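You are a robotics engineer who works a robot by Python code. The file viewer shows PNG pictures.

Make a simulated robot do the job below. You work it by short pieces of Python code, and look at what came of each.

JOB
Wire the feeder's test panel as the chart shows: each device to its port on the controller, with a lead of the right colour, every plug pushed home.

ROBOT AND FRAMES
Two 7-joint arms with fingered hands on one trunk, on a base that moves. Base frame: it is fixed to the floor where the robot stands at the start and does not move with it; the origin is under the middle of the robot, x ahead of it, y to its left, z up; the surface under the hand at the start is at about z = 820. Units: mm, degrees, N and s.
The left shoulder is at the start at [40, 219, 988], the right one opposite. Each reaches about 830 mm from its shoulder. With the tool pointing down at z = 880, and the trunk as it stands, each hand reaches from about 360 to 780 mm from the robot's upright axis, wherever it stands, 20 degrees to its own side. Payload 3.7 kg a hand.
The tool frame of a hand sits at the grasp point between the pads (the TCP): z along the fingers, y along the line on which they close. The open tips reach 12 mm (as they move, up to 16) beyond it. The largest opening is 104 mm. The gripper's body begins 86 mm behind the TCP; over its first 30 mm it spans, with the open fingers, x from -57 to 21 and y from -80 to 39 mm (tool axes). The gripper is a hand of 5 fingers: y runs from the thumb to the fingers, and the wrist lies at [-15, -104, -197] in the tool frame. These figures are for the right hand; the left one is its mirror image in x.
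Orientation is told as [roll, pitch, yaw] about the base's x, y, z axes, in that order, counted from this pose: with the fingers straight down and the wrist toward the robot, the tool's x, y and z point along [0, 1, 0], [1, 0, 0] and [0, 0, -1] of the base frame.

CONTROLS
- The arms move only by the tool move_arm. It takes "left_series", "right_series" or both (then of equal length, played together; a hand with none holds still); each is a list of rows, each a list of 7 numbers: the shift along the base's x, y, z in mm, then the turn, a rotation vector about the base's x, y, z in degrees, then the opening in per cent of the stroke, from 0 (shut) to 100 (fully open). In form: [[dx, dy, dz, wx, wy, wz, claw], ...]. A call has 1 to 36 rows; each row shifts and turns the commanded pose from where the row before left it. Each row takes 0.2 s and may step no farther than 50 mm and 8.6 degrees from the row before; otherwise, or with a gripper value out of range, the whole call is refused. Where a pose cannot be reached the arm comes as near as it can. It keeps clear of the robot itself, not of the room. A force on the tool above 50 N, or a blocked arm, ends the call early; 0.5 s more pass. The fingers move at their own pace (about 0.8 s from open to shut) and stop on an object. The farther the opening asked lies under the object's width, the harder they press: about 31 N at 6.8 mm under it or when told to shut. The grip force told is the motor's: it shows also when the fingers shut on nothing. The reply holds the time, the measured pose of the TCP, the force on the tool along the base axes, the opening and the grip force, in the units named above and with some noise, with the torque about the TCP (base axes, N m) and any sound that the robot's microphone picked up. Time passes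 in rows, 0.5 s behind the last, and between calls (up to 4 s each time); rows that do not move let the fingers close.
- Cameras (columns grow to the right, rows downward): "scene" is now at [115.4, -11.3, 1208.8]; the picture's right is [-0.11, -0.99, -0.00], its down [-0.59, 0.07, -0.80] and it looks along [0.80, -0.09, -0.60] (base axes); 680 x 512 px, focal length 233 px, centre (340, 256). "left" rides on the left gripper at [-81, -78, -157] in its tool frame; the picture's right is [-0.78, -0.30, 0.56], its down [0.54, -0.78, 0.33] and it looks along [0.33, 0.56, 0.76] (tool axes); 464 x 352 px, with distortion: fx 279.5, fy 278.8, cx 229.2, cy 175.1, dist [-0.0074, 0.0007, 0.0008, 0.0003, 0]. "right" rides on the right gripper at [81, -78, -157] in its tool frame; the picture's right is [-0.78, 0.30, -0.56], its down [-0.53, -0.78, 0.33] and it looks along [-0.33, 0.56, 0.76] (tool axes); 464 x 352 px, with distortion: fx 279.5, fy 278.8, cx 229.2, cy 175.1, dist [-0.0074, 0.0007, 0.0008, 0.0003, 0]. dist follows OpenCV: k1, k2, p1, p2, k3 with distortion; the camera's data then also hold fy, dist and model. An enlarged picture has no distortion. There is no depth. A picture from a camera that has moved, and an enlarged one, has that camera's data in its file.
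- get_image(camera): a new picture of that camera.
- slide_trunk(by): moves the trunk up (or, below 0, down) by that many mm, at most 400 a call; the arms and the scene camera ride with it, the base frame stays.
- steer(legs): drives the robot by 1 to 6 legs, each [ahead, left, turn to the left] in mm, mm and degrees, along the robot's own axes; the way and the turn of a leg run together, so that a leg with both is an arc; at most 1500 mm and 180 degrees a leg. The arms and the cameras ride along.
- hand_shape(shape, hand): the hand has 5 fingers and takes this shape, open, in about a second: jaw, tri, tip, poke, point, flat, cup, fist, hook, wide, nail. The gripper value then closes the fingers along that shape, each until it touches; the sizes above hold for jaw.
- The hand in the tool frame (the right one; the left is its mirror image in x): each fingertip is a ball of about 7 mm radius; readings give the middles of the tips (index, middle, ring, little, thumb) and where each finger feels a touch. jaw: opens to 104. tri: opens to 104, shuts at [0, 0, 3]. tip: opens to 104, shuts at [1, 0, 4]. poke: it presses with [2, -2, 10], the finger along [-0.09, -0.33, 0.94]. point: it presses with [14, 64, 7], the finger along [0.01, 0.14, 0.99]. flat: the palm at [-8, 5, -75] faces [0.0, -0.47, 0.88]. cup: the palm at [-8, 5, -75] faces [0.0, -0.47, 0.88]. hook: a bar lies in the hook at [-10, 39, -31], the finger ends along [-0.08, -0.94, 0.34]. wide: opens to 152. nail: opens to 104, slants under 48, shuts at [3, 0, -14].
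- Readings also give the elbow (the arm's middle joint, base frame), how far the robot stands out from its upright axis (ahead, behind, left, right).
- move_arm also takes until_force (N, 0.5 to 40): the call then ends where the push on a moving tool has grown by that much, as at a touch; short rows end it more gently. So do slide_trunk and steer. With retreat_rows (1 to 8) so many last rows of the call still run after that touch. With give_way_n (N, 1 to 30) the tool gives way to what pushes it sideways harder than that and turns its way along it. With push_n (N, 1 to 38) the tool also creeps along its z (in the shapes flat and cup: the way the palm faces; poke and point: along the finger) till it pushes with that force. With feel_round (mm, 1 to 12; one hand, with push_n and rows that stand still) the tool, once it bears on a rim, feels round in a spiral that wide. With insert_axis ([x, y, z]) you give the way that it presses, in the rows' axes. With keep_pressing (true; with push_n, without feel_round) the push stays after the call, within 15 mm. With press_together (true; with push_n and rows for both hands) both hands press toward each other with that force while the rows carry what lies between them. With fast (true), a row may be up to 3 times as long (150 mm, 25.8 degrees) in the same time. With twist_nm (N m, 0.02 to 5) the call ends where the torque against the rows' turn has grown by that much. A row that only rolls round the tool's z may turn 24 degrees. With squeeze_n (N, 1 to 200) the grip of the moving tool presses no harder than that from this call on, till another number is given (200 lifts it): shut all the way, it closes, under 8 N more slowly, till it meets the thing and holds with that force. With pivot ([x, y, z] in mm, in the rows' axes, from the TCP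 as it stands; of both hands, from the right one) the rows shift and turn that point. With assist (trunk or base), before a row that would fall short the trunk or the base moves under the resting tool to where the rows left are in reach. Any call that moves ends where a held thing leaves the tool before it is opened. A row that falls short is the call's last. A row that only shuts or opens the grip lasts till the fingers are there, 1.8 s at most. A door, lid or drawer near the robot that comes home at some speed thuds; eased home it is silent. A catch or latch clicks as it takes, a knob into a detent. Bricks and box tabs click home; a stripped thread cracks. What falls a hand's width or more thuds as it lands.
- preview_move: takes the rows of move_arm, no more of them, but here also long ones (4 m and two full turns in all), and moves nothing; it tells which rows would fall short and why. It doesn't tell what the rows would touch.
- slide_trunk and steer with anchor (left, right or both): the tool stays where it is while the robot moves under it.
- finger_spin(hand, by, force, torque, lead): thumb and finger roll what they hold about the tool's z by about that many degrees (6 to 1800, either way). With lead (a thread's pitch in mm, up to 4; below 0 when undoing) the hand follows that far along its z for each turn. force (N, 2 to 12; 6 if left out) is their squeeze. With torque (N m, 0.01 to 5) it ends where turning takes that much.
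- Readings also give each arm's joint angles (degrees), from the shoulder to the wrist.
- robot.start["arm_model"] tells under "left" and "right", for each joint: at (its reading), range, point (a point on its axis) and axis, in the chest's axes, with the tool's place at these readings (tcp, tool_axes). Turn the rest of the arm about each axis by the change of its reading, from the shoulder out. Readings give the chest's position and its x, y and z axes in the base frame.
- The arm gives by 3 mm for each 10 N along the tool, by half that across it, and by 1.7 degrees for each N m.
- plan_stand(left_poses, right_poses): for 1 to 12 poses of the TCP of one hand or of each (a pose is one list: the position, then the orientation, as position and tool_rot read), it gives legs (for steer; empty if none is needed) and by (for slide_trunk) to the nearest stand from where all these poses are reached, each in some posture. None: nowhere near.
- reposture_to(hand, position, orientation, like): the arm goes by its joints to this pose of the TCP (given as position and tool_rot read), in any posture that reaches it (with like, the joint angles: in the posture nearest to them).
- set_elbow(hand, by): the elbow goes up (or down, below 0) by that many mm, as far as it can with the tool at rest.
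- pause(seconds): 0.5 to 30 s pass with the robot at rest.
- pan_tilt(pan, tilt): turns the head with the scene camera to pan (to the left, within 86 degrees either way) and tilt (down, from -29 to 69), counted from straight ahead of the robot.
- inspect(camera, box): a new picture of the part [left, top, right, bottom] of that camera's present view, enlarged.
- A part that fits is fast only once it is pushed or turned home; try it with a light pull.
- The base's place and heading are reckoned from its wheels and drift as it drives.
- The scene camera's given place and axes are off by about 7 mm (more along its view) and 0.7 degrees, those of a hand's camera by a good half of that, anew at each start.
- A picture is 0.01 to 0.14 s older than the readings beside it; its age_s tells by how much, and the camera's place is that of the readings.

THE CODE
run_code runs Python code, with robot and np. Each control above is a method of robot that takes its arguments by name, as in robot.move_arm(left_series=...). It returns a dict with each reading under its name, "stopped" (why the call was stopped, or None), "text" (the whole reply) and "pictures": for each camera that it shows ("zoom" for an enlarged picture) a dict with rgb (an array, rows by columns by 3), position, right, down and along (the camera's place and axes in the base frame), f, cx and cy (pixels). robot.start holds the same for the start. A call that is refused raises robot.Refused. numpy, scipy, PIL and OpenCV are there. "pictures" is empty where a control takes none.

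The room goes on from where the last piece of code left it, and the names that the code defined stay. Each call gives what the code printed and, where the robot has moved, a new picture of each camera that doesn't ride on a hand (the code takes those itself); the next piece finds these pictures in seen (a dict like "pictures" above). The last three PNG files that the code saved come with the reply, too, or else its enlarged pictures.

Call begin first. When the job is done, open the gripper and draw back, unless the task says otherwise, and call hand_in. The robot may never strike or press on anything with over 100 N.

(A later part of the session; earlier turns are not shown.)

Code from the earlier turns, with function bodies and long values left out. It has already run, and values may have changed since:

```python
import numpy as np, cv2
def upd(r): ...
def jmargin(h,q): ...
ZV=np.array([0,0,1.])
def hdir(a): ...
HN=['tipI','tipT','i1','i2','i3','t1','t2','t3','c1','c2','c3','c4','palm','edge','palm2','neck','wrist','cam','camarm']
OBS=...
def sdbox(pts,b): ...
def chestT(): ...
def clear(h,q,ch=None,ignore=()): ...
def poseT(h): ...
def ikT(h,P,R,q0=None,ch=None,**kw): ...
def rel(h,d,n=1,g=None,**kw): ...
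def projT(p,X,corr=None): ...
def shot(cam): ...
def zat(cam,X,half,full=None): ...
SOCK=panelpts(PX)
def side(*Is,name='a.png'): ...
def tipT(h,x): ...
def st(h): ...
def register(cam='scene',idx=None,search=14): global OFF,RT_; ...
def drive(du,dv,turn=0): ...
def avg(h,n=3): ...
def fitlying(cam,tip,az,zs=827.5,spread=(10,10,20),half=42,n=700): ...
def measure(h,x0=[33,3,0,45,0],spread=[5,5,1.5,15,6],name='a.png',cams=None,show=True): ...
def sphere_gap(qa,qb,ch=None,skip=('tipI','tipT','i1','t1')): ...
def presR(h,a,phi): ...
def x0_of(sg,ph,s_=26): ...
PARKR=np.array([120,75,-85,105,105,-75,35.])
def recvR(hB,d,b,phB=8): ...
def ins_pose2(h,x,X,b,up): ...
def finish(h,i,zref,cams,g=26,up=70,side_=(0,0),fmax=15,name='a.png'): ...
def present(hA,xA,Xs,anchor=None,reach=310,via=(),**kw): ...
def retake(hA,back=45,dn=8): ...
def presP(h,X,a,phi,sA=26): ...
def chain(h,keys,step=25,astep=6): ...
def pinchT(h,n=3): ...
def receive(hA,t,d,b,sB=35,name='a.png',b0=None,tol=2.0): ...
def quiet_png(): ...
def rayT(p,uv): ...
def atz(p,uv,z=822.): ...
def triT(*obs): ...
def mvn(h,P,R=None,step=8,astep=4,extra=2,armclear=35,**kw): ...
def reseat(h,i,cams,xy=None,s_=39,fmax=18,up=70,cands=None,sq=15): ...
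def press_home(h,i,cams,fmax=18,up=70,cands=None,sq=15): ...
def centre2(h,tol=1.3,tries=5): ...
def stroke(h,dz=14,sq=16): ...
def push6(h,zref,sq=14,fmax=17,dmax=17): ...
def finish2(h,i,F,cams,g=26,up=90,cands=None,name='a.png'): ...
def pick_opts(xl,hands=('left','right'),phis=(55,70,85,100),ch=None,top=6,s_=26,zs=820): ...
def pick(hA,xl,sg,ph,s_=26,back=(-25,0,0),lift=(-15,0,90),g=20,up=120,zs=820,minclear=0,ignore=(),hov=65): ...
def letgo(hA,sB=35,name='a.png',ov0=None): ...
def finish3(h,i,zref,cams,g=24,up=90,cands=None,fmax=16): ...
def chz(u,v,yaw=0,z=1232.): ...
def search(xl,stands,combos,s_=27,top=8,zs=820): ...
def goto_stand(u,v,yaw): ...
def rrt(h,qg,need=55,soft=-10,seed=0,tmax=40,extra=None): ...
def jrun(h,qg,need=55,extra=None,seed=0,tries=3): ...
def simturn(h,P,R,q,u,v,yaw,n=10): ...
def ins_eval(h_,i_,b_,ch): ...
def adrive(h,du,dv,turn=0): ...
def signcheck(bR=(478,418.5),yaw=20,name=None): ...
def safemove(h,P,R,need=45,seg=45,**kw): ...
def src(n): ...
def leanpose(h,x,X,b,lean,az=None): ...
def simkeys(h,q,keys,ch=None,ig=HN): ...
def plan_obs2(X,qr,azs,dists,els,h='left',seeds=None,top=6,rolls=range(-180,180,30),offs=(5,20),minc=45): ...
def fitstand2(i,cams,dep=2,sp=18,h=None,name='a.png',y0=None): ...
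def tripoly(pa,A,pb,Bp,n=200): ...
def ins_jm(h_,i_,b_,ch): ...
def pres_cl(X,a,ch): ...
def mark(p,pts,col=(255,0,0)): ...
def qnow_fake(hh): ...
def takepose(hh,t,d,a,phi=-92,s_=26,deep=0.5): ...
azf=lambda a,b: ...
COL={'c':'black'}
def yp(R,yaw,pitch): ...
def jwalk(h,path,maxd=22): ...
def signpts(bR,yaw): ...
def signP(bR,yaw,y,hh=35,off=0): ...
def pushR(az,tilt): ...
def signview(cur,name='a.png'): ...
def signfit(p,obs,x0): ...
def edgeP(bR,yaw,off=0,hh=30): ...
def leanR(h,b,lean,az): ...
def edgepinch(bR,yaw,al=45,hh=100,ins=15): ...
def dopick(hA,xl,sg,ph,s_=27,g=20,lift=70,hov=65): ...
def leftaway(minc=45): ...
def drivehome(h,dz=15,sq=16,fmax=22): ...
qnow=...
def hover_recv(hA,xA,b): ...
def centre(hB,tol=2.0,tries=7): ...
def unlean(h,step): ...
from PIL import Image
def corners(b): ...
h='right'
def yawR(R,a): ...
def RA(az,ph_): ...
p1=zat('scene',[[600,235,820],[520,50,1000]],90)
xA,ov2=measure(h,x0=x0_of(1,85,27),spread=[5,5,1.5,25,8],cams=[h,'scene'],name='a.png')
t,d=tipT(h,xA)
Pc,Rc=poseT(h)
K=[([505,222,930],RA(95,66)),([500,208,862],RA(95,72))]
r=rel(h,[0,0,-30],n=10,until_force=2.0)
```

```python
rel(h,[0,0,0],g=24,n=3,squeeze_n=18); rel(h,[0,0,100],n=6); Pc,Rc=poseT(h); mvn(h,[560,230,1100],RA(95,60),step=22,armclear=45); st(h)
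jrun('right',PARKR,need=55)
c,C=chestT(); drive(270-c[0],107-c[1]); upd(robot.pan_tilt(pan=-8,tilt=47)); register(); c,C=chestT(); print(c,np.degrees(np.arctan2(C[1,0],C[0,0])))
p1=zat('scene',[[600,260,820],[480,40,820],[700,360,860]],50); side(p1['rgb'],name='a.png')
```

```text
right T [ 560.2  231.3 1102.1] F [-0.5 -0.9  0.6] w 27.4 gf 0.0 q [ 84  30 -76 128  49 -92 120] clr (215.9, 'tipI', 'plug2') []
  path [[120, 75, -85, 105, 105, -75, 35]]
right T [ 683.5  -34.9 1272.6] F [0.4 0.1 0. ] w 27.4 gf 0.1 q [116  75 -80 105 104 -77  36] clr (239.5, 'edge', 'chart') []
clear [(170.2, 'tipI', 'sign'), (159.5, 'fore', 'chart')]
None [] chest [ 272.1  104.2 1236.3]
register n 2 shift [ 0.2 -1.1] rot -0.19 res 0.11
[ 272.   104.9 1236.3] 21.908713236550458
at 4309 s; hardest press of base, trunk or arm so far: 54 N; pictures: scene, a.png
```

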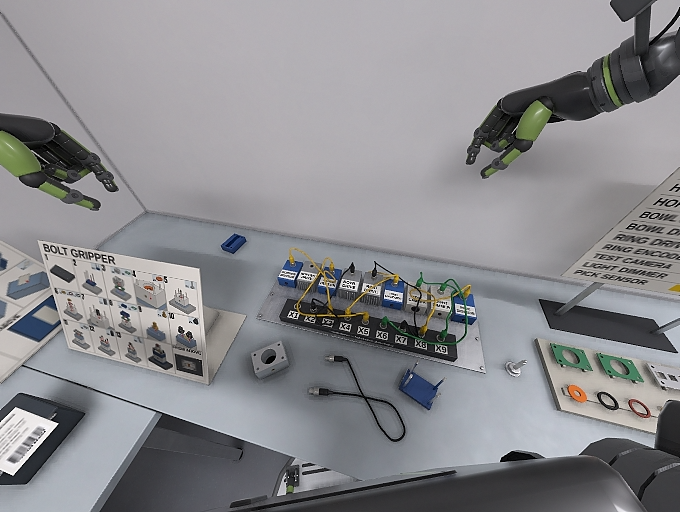

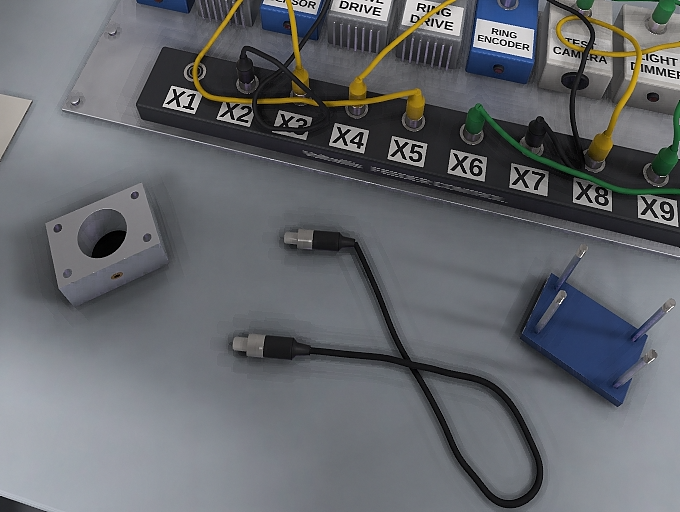

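```python
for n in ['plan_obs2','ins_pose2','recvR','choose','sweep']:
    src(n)
COL['c']='black'
t1=atz(p1,(232,343),827.5); t2=atz(p1,(284,238),827.5); print(t1,t2)
xlA,ovA=fitlying('scene',t1[:2],105); xlB,ovB=fitlying('scene',t2[:2],108); side(ovA,ovB,name='a.png')
```

```text
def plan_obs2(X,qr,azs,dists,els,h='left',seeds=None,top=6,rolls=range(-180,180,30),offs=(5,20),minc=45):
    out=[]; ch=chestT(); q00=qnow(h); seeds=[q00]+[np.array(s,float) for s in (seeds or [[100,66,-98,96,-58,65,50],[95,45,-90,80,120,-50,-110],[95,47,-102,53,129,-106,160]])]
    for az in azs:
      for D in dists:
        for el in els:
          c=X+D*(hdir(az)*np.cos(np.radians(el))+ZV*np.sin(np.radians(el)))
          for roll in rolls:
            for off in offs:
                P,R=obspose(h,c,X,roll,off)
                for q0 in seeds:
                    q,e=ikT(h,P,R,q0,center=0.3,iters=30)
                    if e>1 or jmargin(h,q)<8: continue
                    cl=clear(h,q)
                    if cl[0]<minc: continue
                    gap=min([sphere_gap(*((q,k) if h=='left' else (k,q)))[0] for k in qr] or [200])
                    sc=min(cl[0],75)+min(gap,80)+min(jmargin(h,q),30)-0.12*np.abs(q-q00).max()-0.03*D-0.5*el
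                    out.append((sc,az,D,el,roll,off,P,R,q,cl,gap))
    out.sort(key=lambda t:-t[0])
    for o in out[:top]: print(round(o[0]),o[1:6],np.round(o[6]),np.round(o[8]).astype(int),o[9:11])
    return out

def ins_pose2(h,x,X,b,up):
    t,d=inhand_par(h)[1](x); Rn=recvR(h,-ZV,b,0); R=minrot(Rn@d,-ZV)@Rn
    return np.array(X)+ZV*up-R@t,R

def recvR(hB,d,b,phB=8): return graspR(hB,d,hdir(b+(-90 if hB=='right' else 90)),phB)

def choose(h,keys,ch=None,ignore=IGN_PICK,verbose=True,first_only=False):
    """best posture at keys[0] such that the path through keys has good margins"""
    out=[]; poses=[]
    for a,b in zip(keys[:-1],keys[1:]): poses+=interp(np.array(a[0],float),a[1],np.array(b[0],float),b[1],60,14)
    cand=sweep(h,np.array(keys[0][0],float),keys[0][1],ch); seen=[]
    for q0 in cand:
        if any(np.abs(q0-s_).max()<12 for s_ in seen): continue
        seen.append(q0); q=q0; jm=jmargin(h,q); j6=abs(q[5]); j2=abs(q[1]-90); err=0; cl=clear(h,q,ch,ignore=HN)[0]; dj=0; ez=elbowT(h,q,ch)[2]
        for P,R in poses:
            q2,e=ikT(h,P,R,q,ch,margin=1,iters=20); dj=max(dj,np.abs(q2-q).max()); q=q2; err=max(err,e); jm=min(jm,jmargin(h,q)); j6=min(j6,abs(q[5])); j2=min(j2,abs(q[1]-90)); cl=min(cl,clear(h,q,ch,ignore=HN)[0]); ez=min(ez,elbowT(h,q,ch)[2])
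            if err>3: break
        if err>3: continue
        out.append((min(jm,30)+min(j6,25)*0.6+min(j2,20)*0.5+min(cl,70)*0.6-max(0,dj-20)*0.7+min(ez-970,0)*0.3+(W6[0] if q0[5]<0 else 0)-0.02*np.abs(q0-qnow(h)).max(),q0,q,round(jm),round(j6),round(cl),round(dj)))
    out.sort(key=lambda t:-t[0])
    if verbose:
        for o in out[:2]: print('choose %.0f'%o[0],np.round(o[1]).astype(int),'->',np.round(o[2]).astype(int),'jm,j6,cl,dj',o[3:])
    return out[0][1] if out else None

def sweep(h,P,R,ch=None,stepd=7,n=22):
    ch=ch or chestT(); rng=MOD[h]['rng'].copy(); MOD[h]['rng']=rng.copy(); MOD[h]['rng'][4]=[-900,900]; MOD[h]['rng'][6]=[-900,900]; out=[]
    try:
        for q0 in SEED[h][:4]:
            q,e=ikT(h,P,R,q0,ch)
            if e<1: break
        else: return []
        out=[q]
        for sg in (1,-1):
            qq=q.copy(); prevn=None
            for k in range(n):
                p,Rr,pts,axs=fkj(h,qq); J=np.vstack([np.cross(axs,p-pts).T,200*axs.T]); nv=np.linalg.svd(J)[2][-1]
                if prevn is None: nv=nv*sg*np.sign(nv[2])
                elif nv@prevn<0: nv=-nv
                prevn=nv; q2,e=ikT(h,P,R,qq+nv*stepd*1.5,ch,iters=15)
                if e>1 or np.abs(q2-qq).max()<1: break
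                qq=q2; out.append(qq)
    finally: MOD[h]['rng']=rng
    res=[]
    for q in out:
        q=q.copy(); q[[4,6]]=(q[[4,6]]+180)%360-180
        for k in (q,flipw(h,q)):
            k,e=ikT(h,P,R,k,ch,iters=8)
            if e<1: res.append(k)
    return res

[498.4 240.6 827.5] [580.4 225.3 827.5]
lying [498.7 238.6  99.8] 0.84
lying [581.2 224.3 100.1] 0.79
at 4309 s; hardest press of base, trunk or arm so far: 54 N; pictures: a.png
```

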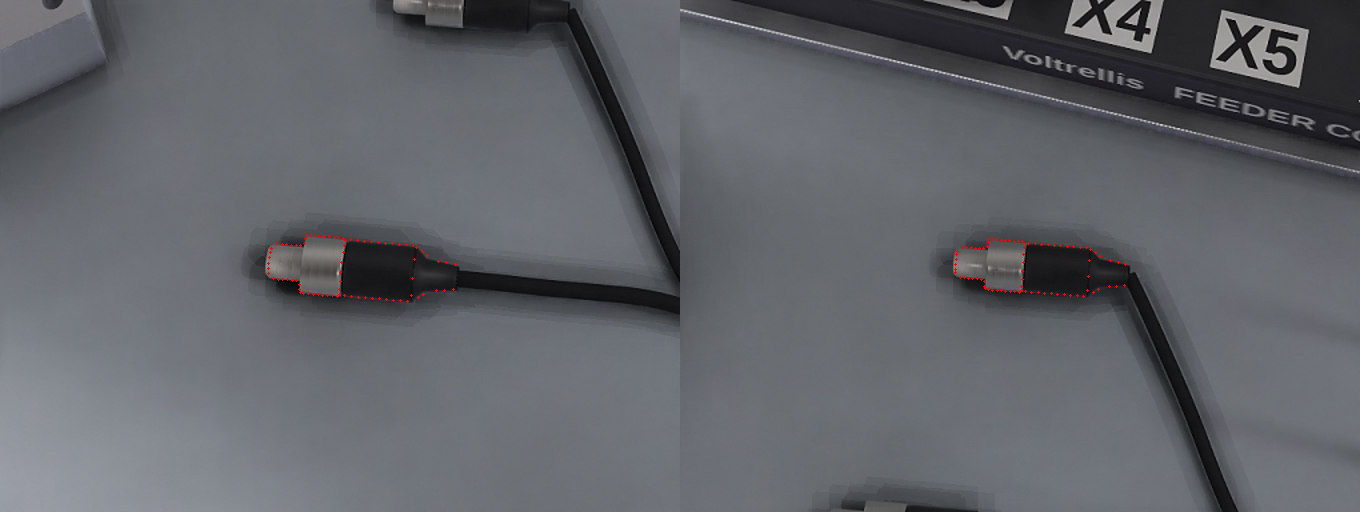

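```python
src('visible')
h='right'; x0=np.array([37.4,1,0,8,0]); QI={}
for i_ in (0,10):
    for b_ in (20,40,60,80,100,120):
        Pi,Ri=ins_pose2(h,x0,SOCK[i_],b_,-10); best=None
        for s_ in ([86,8,-96,59,83,-39,3],[90,30,-90,90,80,-70,40],[95,30,-90,90,80,-70,-30]):
            q,e=ikT(h,Pi,Ri,np.array(s_,float))
            if e<1 and (best is None or jmargin(h,q)>best[1]): best=(q,jmargin(h,q))
        if best: q=best[0]; QI[i_,b_]=q; print(i_,b_,np.round(q),round(best[1]),clear(h,q,ignore=HN),clear(h,q,ignore=('ctrl','dev1','plate','table')))
def los(c,X):
    pts=np.linspace(c,X,80); return min(sdbox(pts,OBS['sign']).min(),999)
Oo=plan_obs2(SOCK[0],[QI[0,60]],[90,100,110,125,140,155],[400,480],[42,52],seeds=[[74,45,-54,88,122,-88,-104]],rolls=(60,90,120),offs=(20,),top=0)
for o in Oo[:14]:
    c=SOCK[0]+o[2]*(hdir(o[1])*np.cos(np.radians(o[3]))+ZV*np.sin(np.radians(o[3]))); print(round(o[0]),o[1:6],np.round(o[8]).astype(int),o[9:11],'los',round(los(c,SOCK[0])))
```

```text
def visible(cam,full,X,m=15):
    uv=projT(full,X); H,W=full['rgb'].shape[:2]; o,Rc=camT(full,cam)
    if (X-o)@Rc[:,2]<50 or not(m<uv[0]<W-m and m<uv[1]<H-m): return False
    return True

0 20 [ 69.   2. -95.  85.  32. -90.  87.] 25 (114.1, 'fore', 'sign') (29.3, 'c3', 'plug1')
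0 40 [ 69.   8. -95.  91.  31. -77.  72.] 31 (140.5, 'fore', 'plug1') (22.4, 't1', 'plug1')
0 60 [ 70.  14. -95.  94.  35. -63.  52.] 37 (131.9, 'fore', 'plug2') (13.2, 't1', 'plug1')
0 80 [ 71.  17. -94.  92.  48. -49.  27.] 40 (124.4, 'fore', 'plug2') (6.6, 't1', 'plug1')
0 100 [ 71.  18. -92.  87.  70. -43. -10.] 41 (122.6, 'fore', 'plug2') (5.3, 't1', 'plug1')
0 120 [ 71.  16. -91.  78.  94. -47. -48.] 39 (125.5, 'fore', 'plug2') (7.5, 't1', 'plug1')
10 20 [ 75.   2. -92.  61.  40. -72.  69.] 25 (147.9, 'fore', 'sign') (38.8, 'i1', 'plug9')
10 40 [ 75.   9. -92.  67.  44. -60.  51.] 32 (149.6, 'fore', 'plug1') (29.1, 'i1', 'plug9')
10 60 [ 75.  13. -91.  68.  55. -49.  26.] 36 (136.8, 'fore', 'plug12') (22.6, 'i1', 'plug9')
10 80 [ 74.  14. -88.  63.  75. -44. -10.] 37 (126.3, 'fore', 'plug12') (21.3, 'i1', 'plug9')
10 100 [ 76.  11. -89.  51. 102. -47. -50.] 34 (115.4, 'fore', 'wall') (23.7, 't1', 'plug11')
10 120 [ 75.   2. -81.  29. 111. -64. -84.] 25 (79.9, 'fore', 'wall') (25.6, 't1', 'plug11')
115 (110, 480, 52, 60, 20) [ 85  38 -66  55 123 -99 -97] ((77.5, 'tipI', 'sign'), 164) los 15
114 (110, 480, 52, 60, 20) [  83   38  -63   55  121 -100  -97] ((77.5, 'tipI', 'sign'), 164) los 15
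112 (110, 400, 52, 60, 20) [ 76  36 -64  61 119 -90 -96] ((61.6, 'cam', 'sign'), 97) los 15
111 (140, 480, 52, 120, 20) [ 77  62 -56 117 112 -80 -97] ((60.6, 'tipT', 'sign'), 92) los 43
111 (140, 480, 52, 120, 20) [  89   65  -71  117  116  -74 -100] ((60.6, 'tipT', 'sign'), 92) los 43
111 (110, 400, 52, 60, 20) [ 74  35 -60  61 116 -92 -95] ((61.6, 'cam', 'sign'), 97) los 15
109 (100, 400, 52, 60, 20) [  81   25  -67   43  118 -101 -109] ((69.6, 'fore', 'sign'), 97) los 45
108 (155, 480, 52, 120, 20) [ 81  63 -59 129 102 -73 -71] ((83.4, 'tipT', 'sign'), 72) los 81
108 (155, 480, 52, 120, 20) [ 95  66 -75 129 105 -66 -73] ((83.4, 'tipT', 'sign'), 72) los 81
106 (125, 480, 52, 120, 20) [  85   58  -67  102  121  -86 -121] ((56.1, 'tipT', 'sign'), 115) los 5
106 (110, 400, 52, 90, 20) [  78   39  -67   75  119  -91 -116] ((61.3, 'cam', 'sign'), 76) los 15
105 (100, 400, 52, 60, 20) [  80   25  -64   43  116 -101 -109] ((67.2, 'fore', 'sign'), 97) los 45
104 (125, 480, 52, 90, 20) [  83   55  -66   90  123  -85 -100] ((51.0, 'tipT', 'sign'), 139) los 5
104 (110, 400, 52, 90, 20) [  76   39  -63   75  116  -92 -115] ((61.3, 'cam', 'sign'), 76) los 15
at 4309 s; hardest press of base, trunk or arm so far: 54 N; pictures: none, as the robot has not moved
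```

```python
OX1=[o for o in Oo if o[1:6]==(100,400,52,60,20)][0]
jrun('left',OX1[8],need=55); print(clear('left',qnow('left')))
SHIFT={}; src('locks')
box=[SOCK[0]+[-40,30,0],SOCK[1]+[-40,-30,0],SOCK[0]+[70,20,50],SOCK[1]+[70,-20,50]]
pL=zat('left',box,10); pS=zat('scene',box,10); Image.fromarray(pL['rgb']).resize((928,704),Image.LANCZOS).save('a.png'); Image.fromarray(pS['rgb']).save('b.png')
```

```text
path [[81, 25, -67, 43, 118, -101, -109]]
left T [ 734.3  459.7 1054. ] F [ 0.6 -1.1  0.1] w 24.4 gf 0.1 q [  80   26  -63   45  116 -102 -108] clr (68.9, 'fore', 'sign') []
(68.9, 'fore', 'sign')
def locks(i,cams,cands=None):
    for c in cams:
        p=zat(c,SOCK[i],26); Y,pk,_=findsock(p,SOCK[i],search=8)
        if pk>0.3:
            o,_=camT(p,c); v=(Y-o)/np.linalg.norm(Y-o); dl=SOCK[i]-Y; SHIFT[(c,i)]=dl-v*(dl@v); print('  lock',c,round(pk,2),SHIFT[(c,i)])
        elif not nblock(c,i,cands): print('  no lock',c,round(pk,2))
at 4313 s; hardest press of base, trunk or arm so far: 54 N; pictures: scene, a.png, b.png
```

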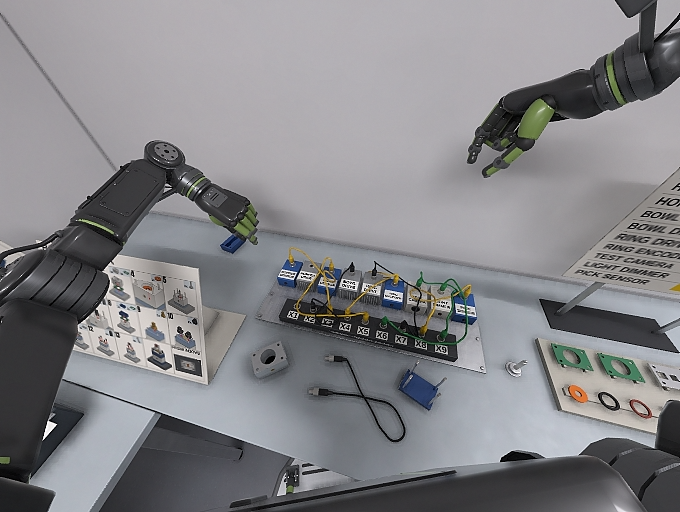

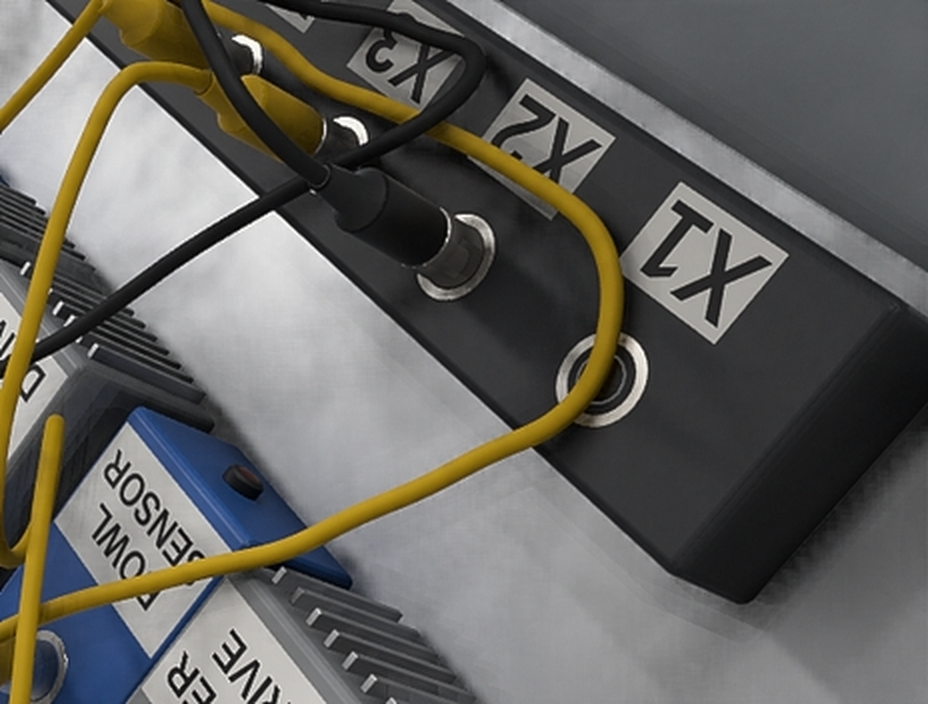

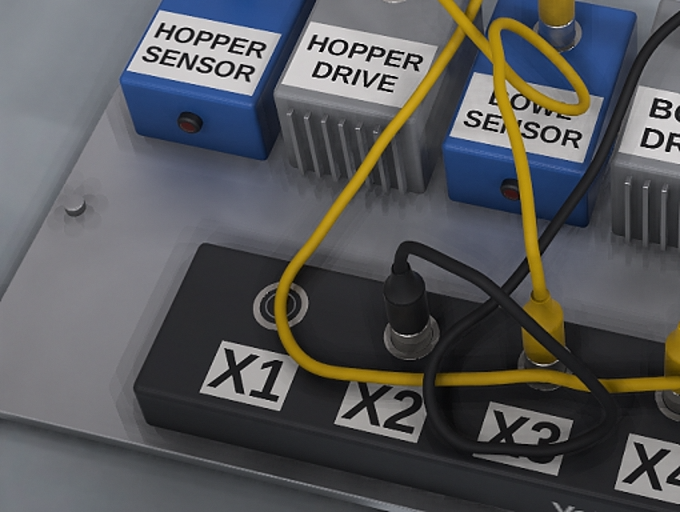

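```python
A=[(450,48),(400,120),(350,188),(320,232),(295,265),(282,295),(283,330),(296,357),(320,370),(370,377),(420,379),(480,378)]
Bp=np.array([(0,632),(100,598),(200,570),(290,548),(370,510),(460,468),(540,432),(580,398),(603,355),(611,300),(603,250),(575,208),(520,175),(460,140),(400,115),(330,85)])/2.
CY=tripoly(pS,A,pL,Bp); print(CY); print(SOCK[0],SOCK[1])
for c,p in (('left',pL),('scene',pS)):
    print(c,projT(p,SOCK[0]))
```

```text
[[791.3 307.1 895.4   0.4]
 [764.9 319.4 880.6   0.2]
 [737.5 330.6 870.3   0.2]
 [719.7 336.7 864.4   0.5]
 [670.7 318.7 924.6   0.1]
 [668.  324.6 908.1   0.1]
 [667.3 327.4 885.4   0.1]
 [670.7 327.  862.2   0.7]
 [670.7 319.  856.    0. ]
 [690.  311.1 820.8   0.1]
 [704.8 298.4 798.9   0. ]
 [721.2 280.5 779.    0. ]]
[692.1 342.5 855.8] [692.4 292.3 855.8]
left [300.7 192.3]
scene [280.5 304.8]
at 4313 s; hardest press of base, trunk or arm so far: 54 N; pictures: none, as the robot has not moved
```

```python
h='right'
def cordpose(X,b,phB=8):
    R=recvR(h,-ZV,b,phB); return np.array(X,float)-R@[0.5,0,3.4],R
Xc=np.array([731,333,866.])
for b_ in (55,69,85):
  for phB in (8,-8,25):
    out=[]
    for X_ in (Xc,Xc+[-6,-28,2]):
        P_,R_=cordpose(X_,b_,phB); q,e=ikT(h,P_,R_,QI[0,60]); out.append((round(e,1),clear(h,q,ignore=('plate','table','tipI','tipT')),sphere_gap(qnow('left'),q)[0]))
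    print(b_,phB,np.round(R_[:,2],2),out)
```

```text
55 8 [ 0.1 -0.1 -1. ] [(np.float64(0.0), (0.9, 't2', 'plug1'), 105), (np.float64(0.0), (-2.7, 't1', 'plug1'), 130)]
55 -8 [-0.1  0.1 -1. ] [(np.float64(0.0), (6.4, 't2', 'plug1'), 124), (np.float64(0.0), (3.3, 't1', 'plug1'), 140)]
55 25 [ 0.3 -0.2 -0.9] [(np.float64(0.0), (3.1, 't2', 'plug1'), 96), (np.float64(0.0), (-8.2, 't1', 'plug1'), 120)]
69 8 [ 0.1 -0.1 -1. ] [(np.float64(0.2), (3.2, 't2', 'plug1'), 107), (np.float64(0.2), (3.4, 't1', 'plug1'), 132)]
69 -8 [-0.1  0.1 -1. ] [(np.float64(0.0), (14.0, 't2', 'plug1'), 121), (np.float64(0.1), (9.9, 't1', 'plug1'), 137)]
69 25 [ 0.4 -0.1 -0.9] [(np.float64(0.1), (-3.6, 't2', 'plug1'), 104), (np.float64(0.1), (-3.3, 't1', 'plug1'), 128)]
85 8 [ 0.1 -0.  -1. ] [(np.float64(0.0), (10.6, 't2', 'plug1'), 109), (np.float64(0.1), (11.0, 't1', 'plug1'), 132)]
85 -8 [-0.1  0.  -1. ] [(np.float64(0.0), (19.2, 'c2', 'dev1'), 117), (np.float64(0.0), (17.4, 't1', 'plug1'), 135)]
85 25 [ 0.4 -0.  -0.9] [(np.float64(0.1), (-3.5, 't2', 'plug1'), 112), (np.float64(0.2), (4.6, 't1', 'plug1'), 134)]
at 4313 s; hardest press of base, trunk or arm so far: 54 N; pictures: none, as the robot has not moved
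```

```python
Pc_,Rc_=cordpose(Xc,82,-4); qh,e=ikT(h,Pc_+[-20,-15,170],Rc_,QI[0,80]); print(np.round(qh),e,clear(h,qh),sphere_gap(qnow('left'),qh))
rel(h,[0,0,0],g=18,n=1)
jwalk(h,rrt(h,qh,need=55))
mvn(h,Pc_+[-8,0,60],Rc_,step=16); st(h)
ps=[zat(c,Xc+[-10,0,10],55) for c in ('right','left','scene')]
side(*[mark(p,list(CY[:4,:3])+[Xc]) for p in ps],name='a.png')
```

```text
[ 86.  25. -85.  94.  85. -57.  11.] 0.00036743472442247386 (123.8, 'tipT', 'plug1') (61, 'i2', 'i2')
right T [ 710.6  319.3 1044.6] F [-0.6  0.4  0.4] w 18.0 gf 0.1 q [ 87  25 -84  95  85 -58  11] clr (130.3, 'tipT', 'plug1') []
right T [724.1 330.5 926.9] F [ 0.5 -0.3  0.3] w 18.0 gf 0.1 q [ 76  22 -90  86  78 -47   6] clr (23.8, 'tipT', 'plug1') []
at 4322 s; hardest press of base, trunk or arm so far: 54 N; pictures: scene, a.png
```

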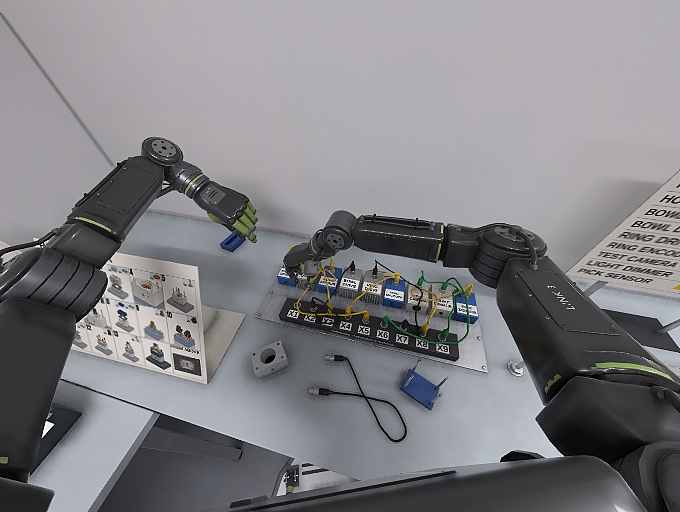

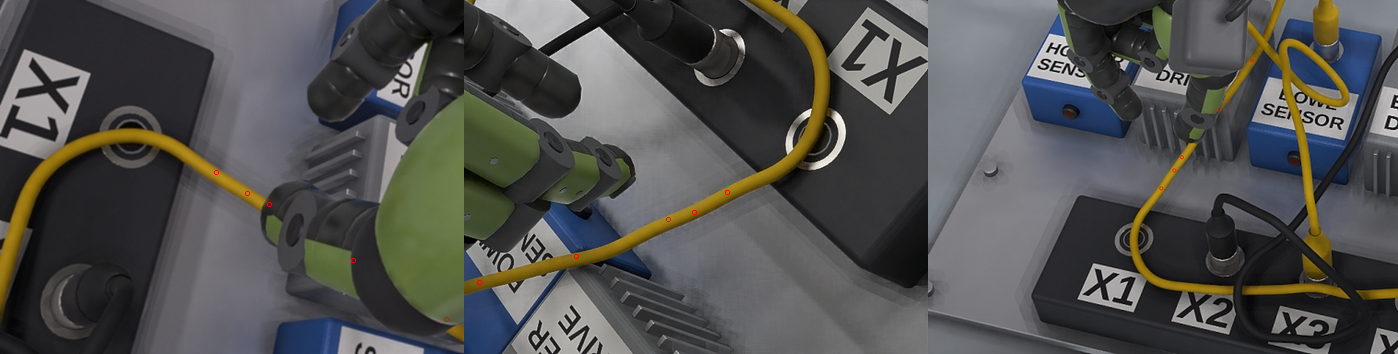

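```python
mvn(h,Pc_+[0,0,25],Rc_,step=10); e=Pc_+[0,0,-0.5]-poseT(h)[0]; r=rel(h,e,n=6,until_force=3); st(h)
rel(h,[0,0,0],g=0,n=6,squeeze_n=6); print(avg(h,1))
ims=[zat(c,Xc+[-25,-10,0],50)['rgb'] for c in ('right','left','scene')]; side(*ims,name='a.png')
r=rel(h,[-3,-22,4],n=6,until_force=3); st(h); print(avg(h,1))
ims=[zat(c,Xc+[-25,-10,0],50)['rgb'] for c in ('right','left','scene')]; side(*ims,name='b.png')
```

```text
right T [730.8 332.  868.7] F [0.1 0.3 0.6] w 18.0 gf 0.0 q [ 70  20 -90  80  76 -42   1] clr (6.2, 'tipT', 'ctrl') []
w 0.1 gf 6.1 tips [[2.6, 3.6, 4.4], [-0.3, -9.9, 4.6]] touch None
right T [729.3 310.1 873.1] F [-0.   0.4 -0.8] w 0.1 gf 5.7 q [ 70  24 -91  84  76 -42   2] clr (8.0, 'tipT', 'ctrl') []
w 0.1 gf 5.7 tips [[2.6, 3.6, 4.4], [-0.3, -9.9, 4.6]] touch None
at 4330 s; hardest press of base, trunk or arm so far: 54 N; pictures: scene, a.png, b.png
```

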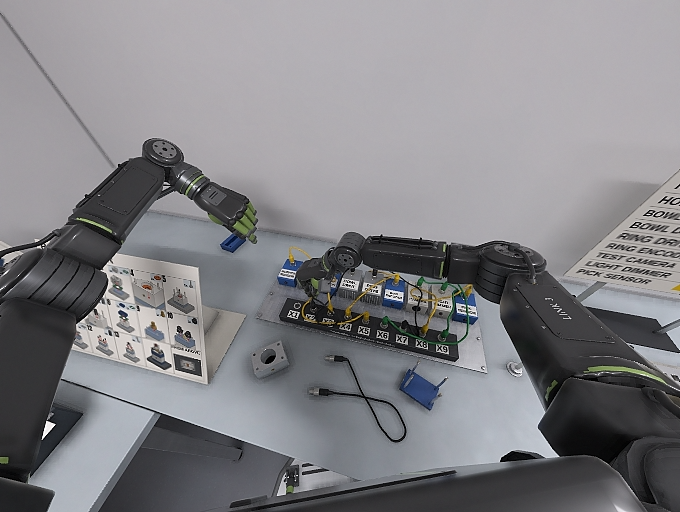

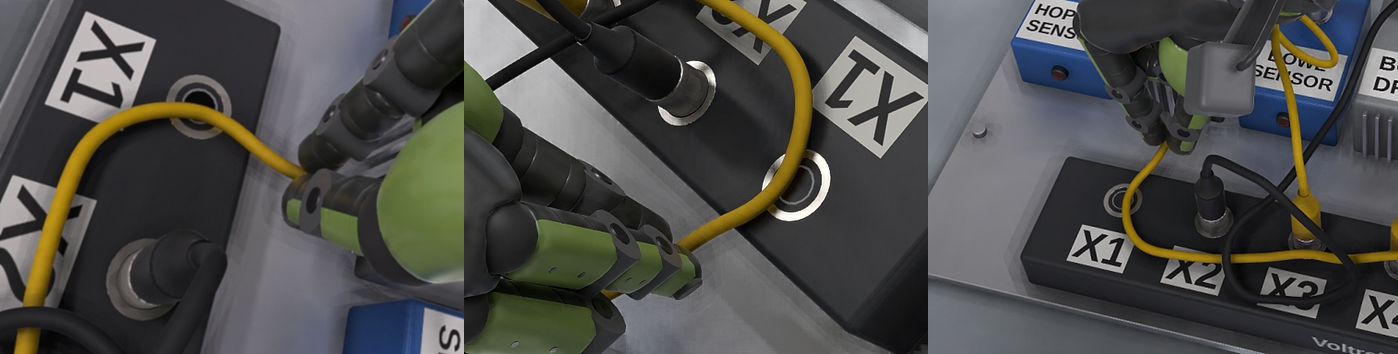

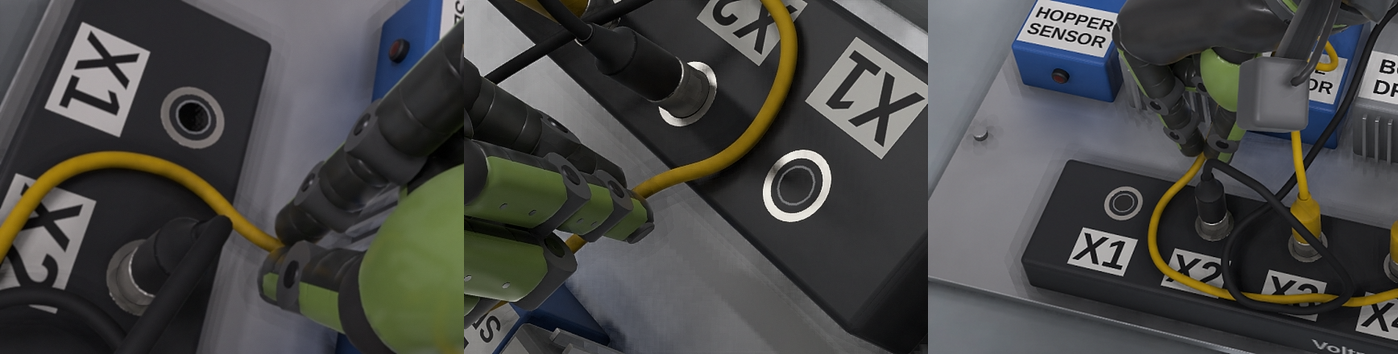

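```python
r=rel(h,[1,-10,-2],n=4,until_force=3); upd(robot.pause(seconds=3)); st(h)
rel(h,[0,0,0],g=14,n=3); rel(h,[-3,4,35],n=4); rel(h,[-5,8,45],n=4); upd(robot.pause(seconds=2)); st(h)
ims=[zat(c,Xc+[-25,-10,0],55)['rgb'] for c in ('right','left','scene')]; side(*ims,name='b.png')
```

```text
right T [729.3 302.2 871.8] F [-0.4 -0.  -1.3] w 0.1 gf 6.4 q [ 70  26 -91  86  76 -41   2] clr (5.9, 'tipT', 'ctrl') []
right T [722.1 312.9 950.5] F [0.2 0.3 0.1] w 14.0 gf 0.0 q [ 78  26 -88  92  79 -49   8] clr (40.3, 'tipT', 'plug1') []
at 4339 s; hardest press of base, trunk or arm so far: 54 N; pictures: scene, b.png
```

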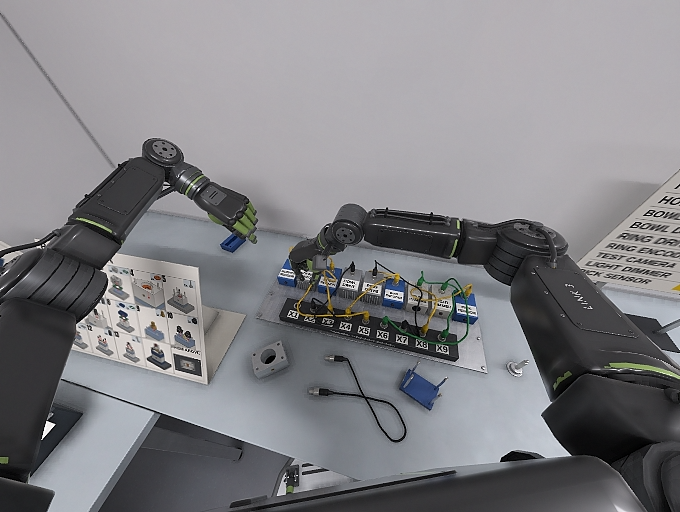

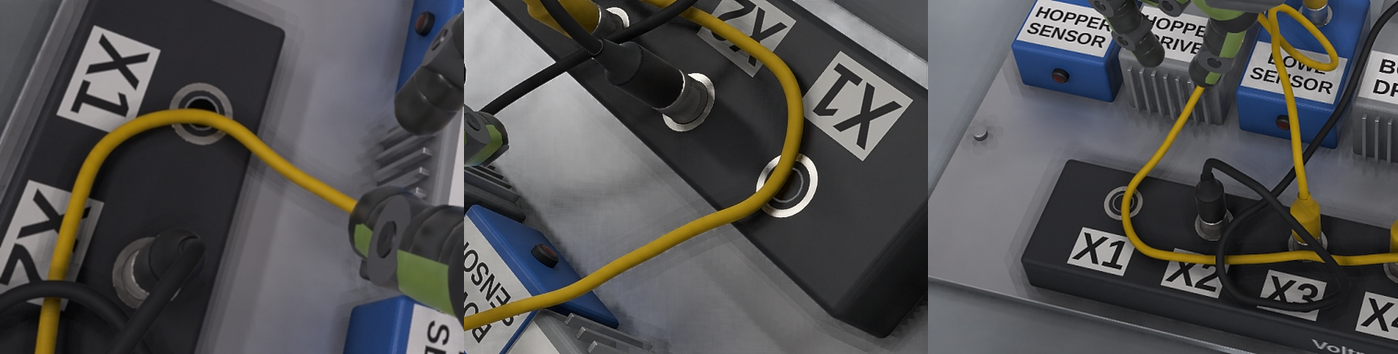

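```python
Xc2=np.array([731,329,866.]); Pc_,Rc_=cordpose(Xc2,82,-4)
rel(h,[0,0,0],g=20,n=1); mvn(h,Pc_+[0,0,45],Rc_,step=12); mvn(h,Pc_+[0,0,22],Rc_,step=10); e=Pc_+[0,0,-0.5]-poseT(h)[0]; r=rel(h,e,n=6,until_force=3); st(h)
rel(h,[0,0,0],g=0,n=6,squeeze_n=6); print(avg(h,1))
for k in ([0,-25,4],[0,-22,2]):
    q,e=ikT(h,poseT(h)[0]+k,Rc_); print(clear(h,q,ignore=('plate','table')))
    r=rel(h,k,n=6,until_force=3); st(h)
ims=[zat(c,Xc+[-25,-25,0],60)['rgb'] for c in ('right','left','scene')]; side(*ims,name='b.png')
```

```text
right T [731.5 328.7 869.1] F [-0.3  0.1  0.9] w 19.8 gf 0.1 q [ 71  20 -91  80  77 -42   0] clr (6.4, 'tipT', 'ctrl') []
w 0.0 gf 6.1 tips [[1.3, 5.7, 5.0], [0.0, -8.8, 4.2]] touch None
(9.1, 'tipT', 'ctrl')
right T [731.9 305.1 874.7] F [-0.1 -0.4 -0.3] w 0.0 gf 5.9 q [ 71  25 -91  85  76 -42   1] clr (11.4, 'tipT', 'ctrl') []
(12.0, 'tipT', 'ctrl')
right T [732.7 283.1 876.6] F [-0.2  0.2 -0.9] w 0.0 gf 5.9 q [ 70  29 -91  89  76 -42   1] clr (12.7, 'tipT', 'ctrl') []
at 4350 s; hardest press of base, trunk or arm so far: 54 N; pictures: scene, b.png
```

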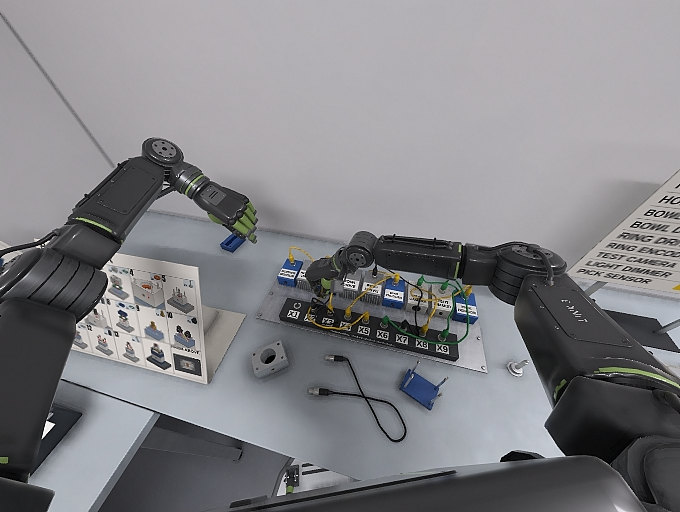

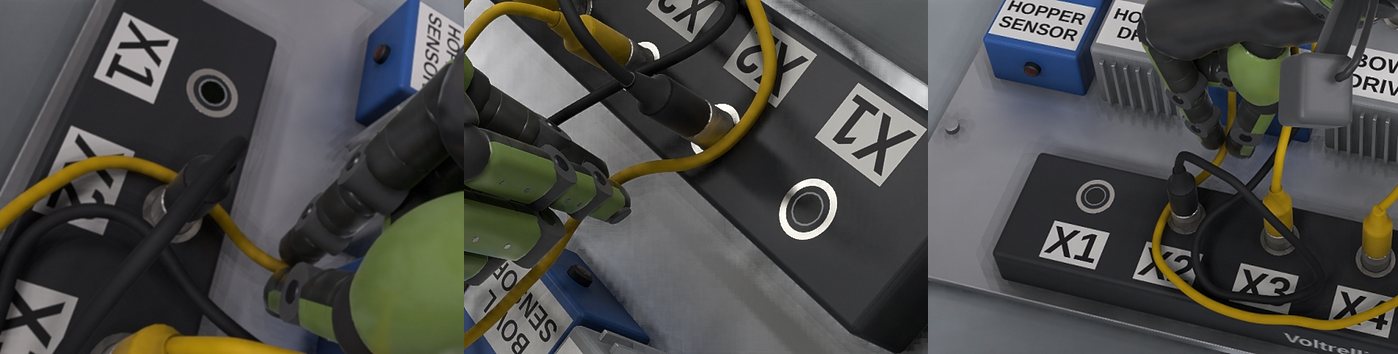

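```python
rel(h,[-2,-4,-5],n=3,until_force=3); upd(robot.pause(seconds=20))
rel(h,[0,0,0],g=11,n=3); rel(h,[0,4,35],n=5); rel(h,[-6,14,50],n=4); upd(robot.pause(seconds=3)); st(h)
ims=[zat(c,Xc+[-35,-25,0],65)['rgb'] for c in ('right','left','scene')]; side(*ims,name='b.png')
```

```text
right T [724.1 294.8 955.9] F [-0.8  0.4 -0.6] w 10.7 gf 0.2 q [ 79  29 -89  94  80 -49   6] clr (46.0, 'tipT', 'plug1') []
at 4379 s; hardest press of base, trunk or arm so far: 54 N; pictures: scene, b.png
```

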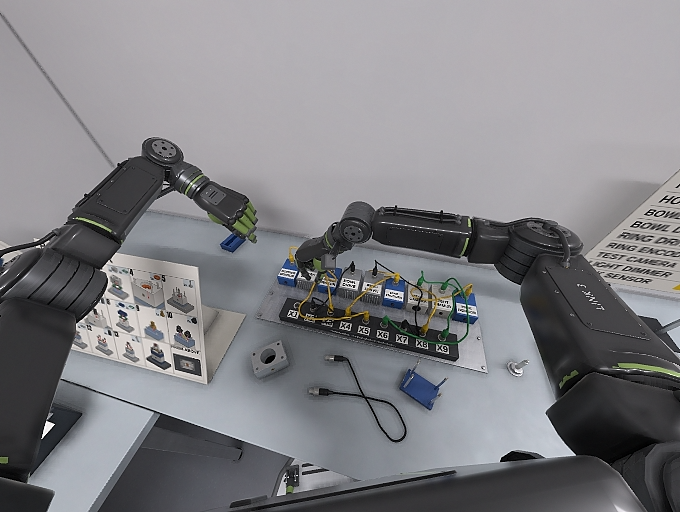

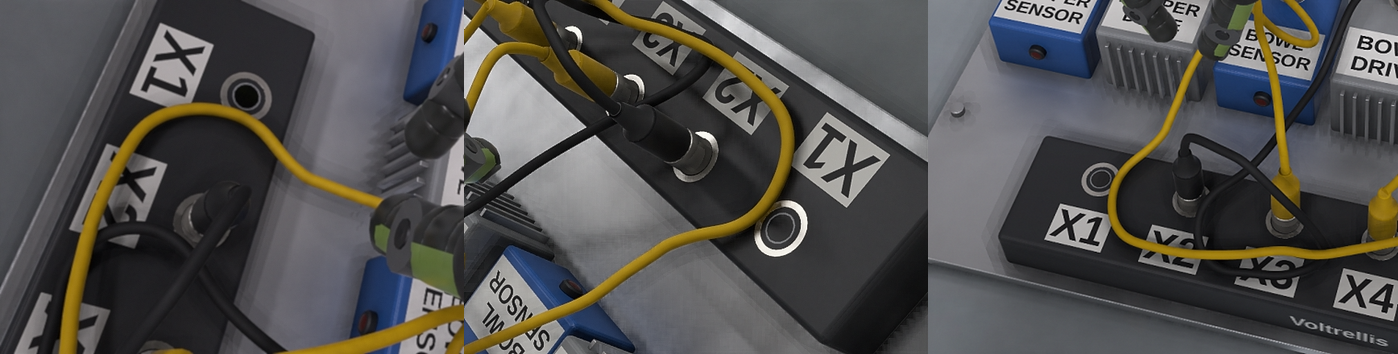

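```python
box=[[700,350,856],[700,280,856],[790,330,900],[790,280,900]]
pL=zat('left',box,10); pS=zat('scene',box,10); Image.fromarray(pL['rgb']).resize((928,704),Image.LANCZOS).save('a.png'); Image.fromarray(pS['rgb']).save('b.png')
```

```text
at 4379 s; hardest press of base, trunk or arm so far: 54 N; pictures: a.png, b.png
```

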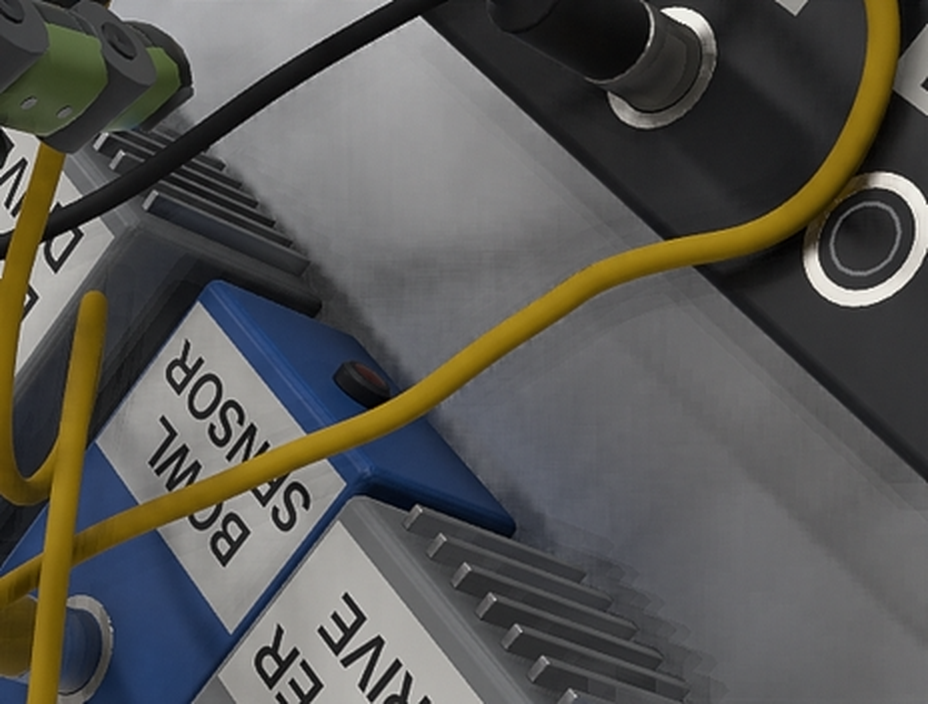

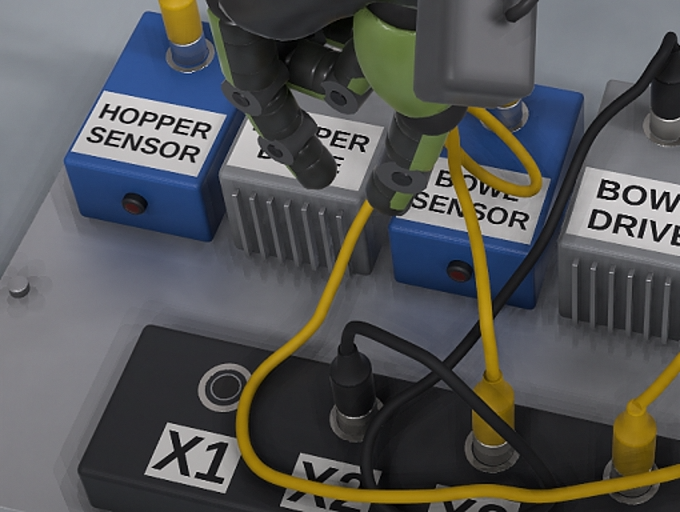

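```python
A=[(365,215),(345,258),(330,295),(318,320),(300,340),(275,360)]
Bp=np.array([(100,542),(200,497),(300,452),(400,412),(480,355),(550,305),(600,277),(660,256),(730,243),(790,218),(830,180),(865,120)])/2.
CY=tripoly(pS,A,pL,Bp); print(CY)
k=np.interp(733,CY[::-1,0],CY[::-1,1]),np.interp(733,CY[::-1,0],CY[::-1,2]); Xc3=np.array([733,k[0],k[1]-1.5]); print(Xc3)
Pc_,Rc_=cordpose(Xc3,78,-4)
for kk in ([0,0,0],[5,-25,3],[10,-45,3]):
    q,e=ikT(h,Pc_+kk,Rc_); print(clear(h,q,ignore=('plate','table','tipI','tipT')),clear(h,q,ignore=('plate','table')))
```

```text
[[760.6 310.4 880.3   0.1]
 [744.8 313.4 873.5   0.1]
 [730.9 314.8 868.9   0.3]
 [721.3 316.5 865.6   0.1]
 [713.1 320.7 863.4   0.2]
 [704.2 327.5 860.5   0.3]]
[733.  314.6 868.1]
(19.4, 't1', 'plug1') (7.8, 'tipT', 'ctrl')
(19.5, 'i1', 'dev1') (13.4, 'tipT', 'ctrl')
(21.0, 'i1', 'dev1') (13.5, 'tipI', 'dev2')
at 4379 s; hardest press of base, trunk or arm so far: 54 N; pictures: none, as the robot has not moved
```

```python
rel(h,[0,0,0],g=17,n=1); mvn(h,Pc_+[0,0,50],Rc_,step=12); mvn(h,Pc_+[0,0,22],Rc_,step=10); e=Pc_-poseT(h)[0]; r=rel(h,e,n=6,until_force=3); st(h)
rel(h,[0,0,0],g=0,n=6,squeeze_n=6); print(avg(h,1))
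for k in ([4,-24,3],[6,-20,2]):
    r=rel(h,k,n=6,until_force=2.5); st(h)
ims=[zat(c,Xc+[-25,-25,0],60)['rgb'] for c in ('right','left','scene')]; side(*ims,name='a.png')
upd(robot.pause(seconds=25))
rel(h,[0,0,0],g=11,n=3); rel(h,[-3,5,35],n=5); rel(h,[-12,20,50],n=4); upd(robot.pause(seconds=3)); st(h)
ims=[zat(c,Xc+[-35,-25,0],65)['rgb'] for c in ('right','left','scene')]; side(*ims,name='b.png')
```

```text
right T [734.3 313.  872.3] F [-0.2  0.1 -0.7] w 20.3 gf 0.0 q [ 70  24 -91  84  72 -42   8] clr (8.3, 'tipT', 'ctrl') []
w 0.1 gf 5.6 tips [[2.6, 5.0, 4.9], [-0.1, -9.3, 3.9]] touch None
right T [737.7 289.2 873.8] F [-0.4 -0.6 -0.1] w 0.1 gf 6.0 q [ 71  28 -92  88  72 -42   8] clr (13.5, 'tipT', 'ctrl') []
right T [742.9 268.6 877. ] F [-1.3  1.3 -0.9] w 0.1 gf 5.8 q [ 70  31 -91  90  73 -42   6] clr (16.4, 'tipI', 'dev2') []
right T [727.6 295.1 961.9] F [-0.4 -0.1  0.2] w 12.9 gf 0.0 q [ 79  29 -88  95  76 -50  13] clr (51.3, 'tipT', 'plug1') []
at 4422 s; hardest press of base, trunk or arm so far: 54 N; pictures: scene, a.png, b.png
```

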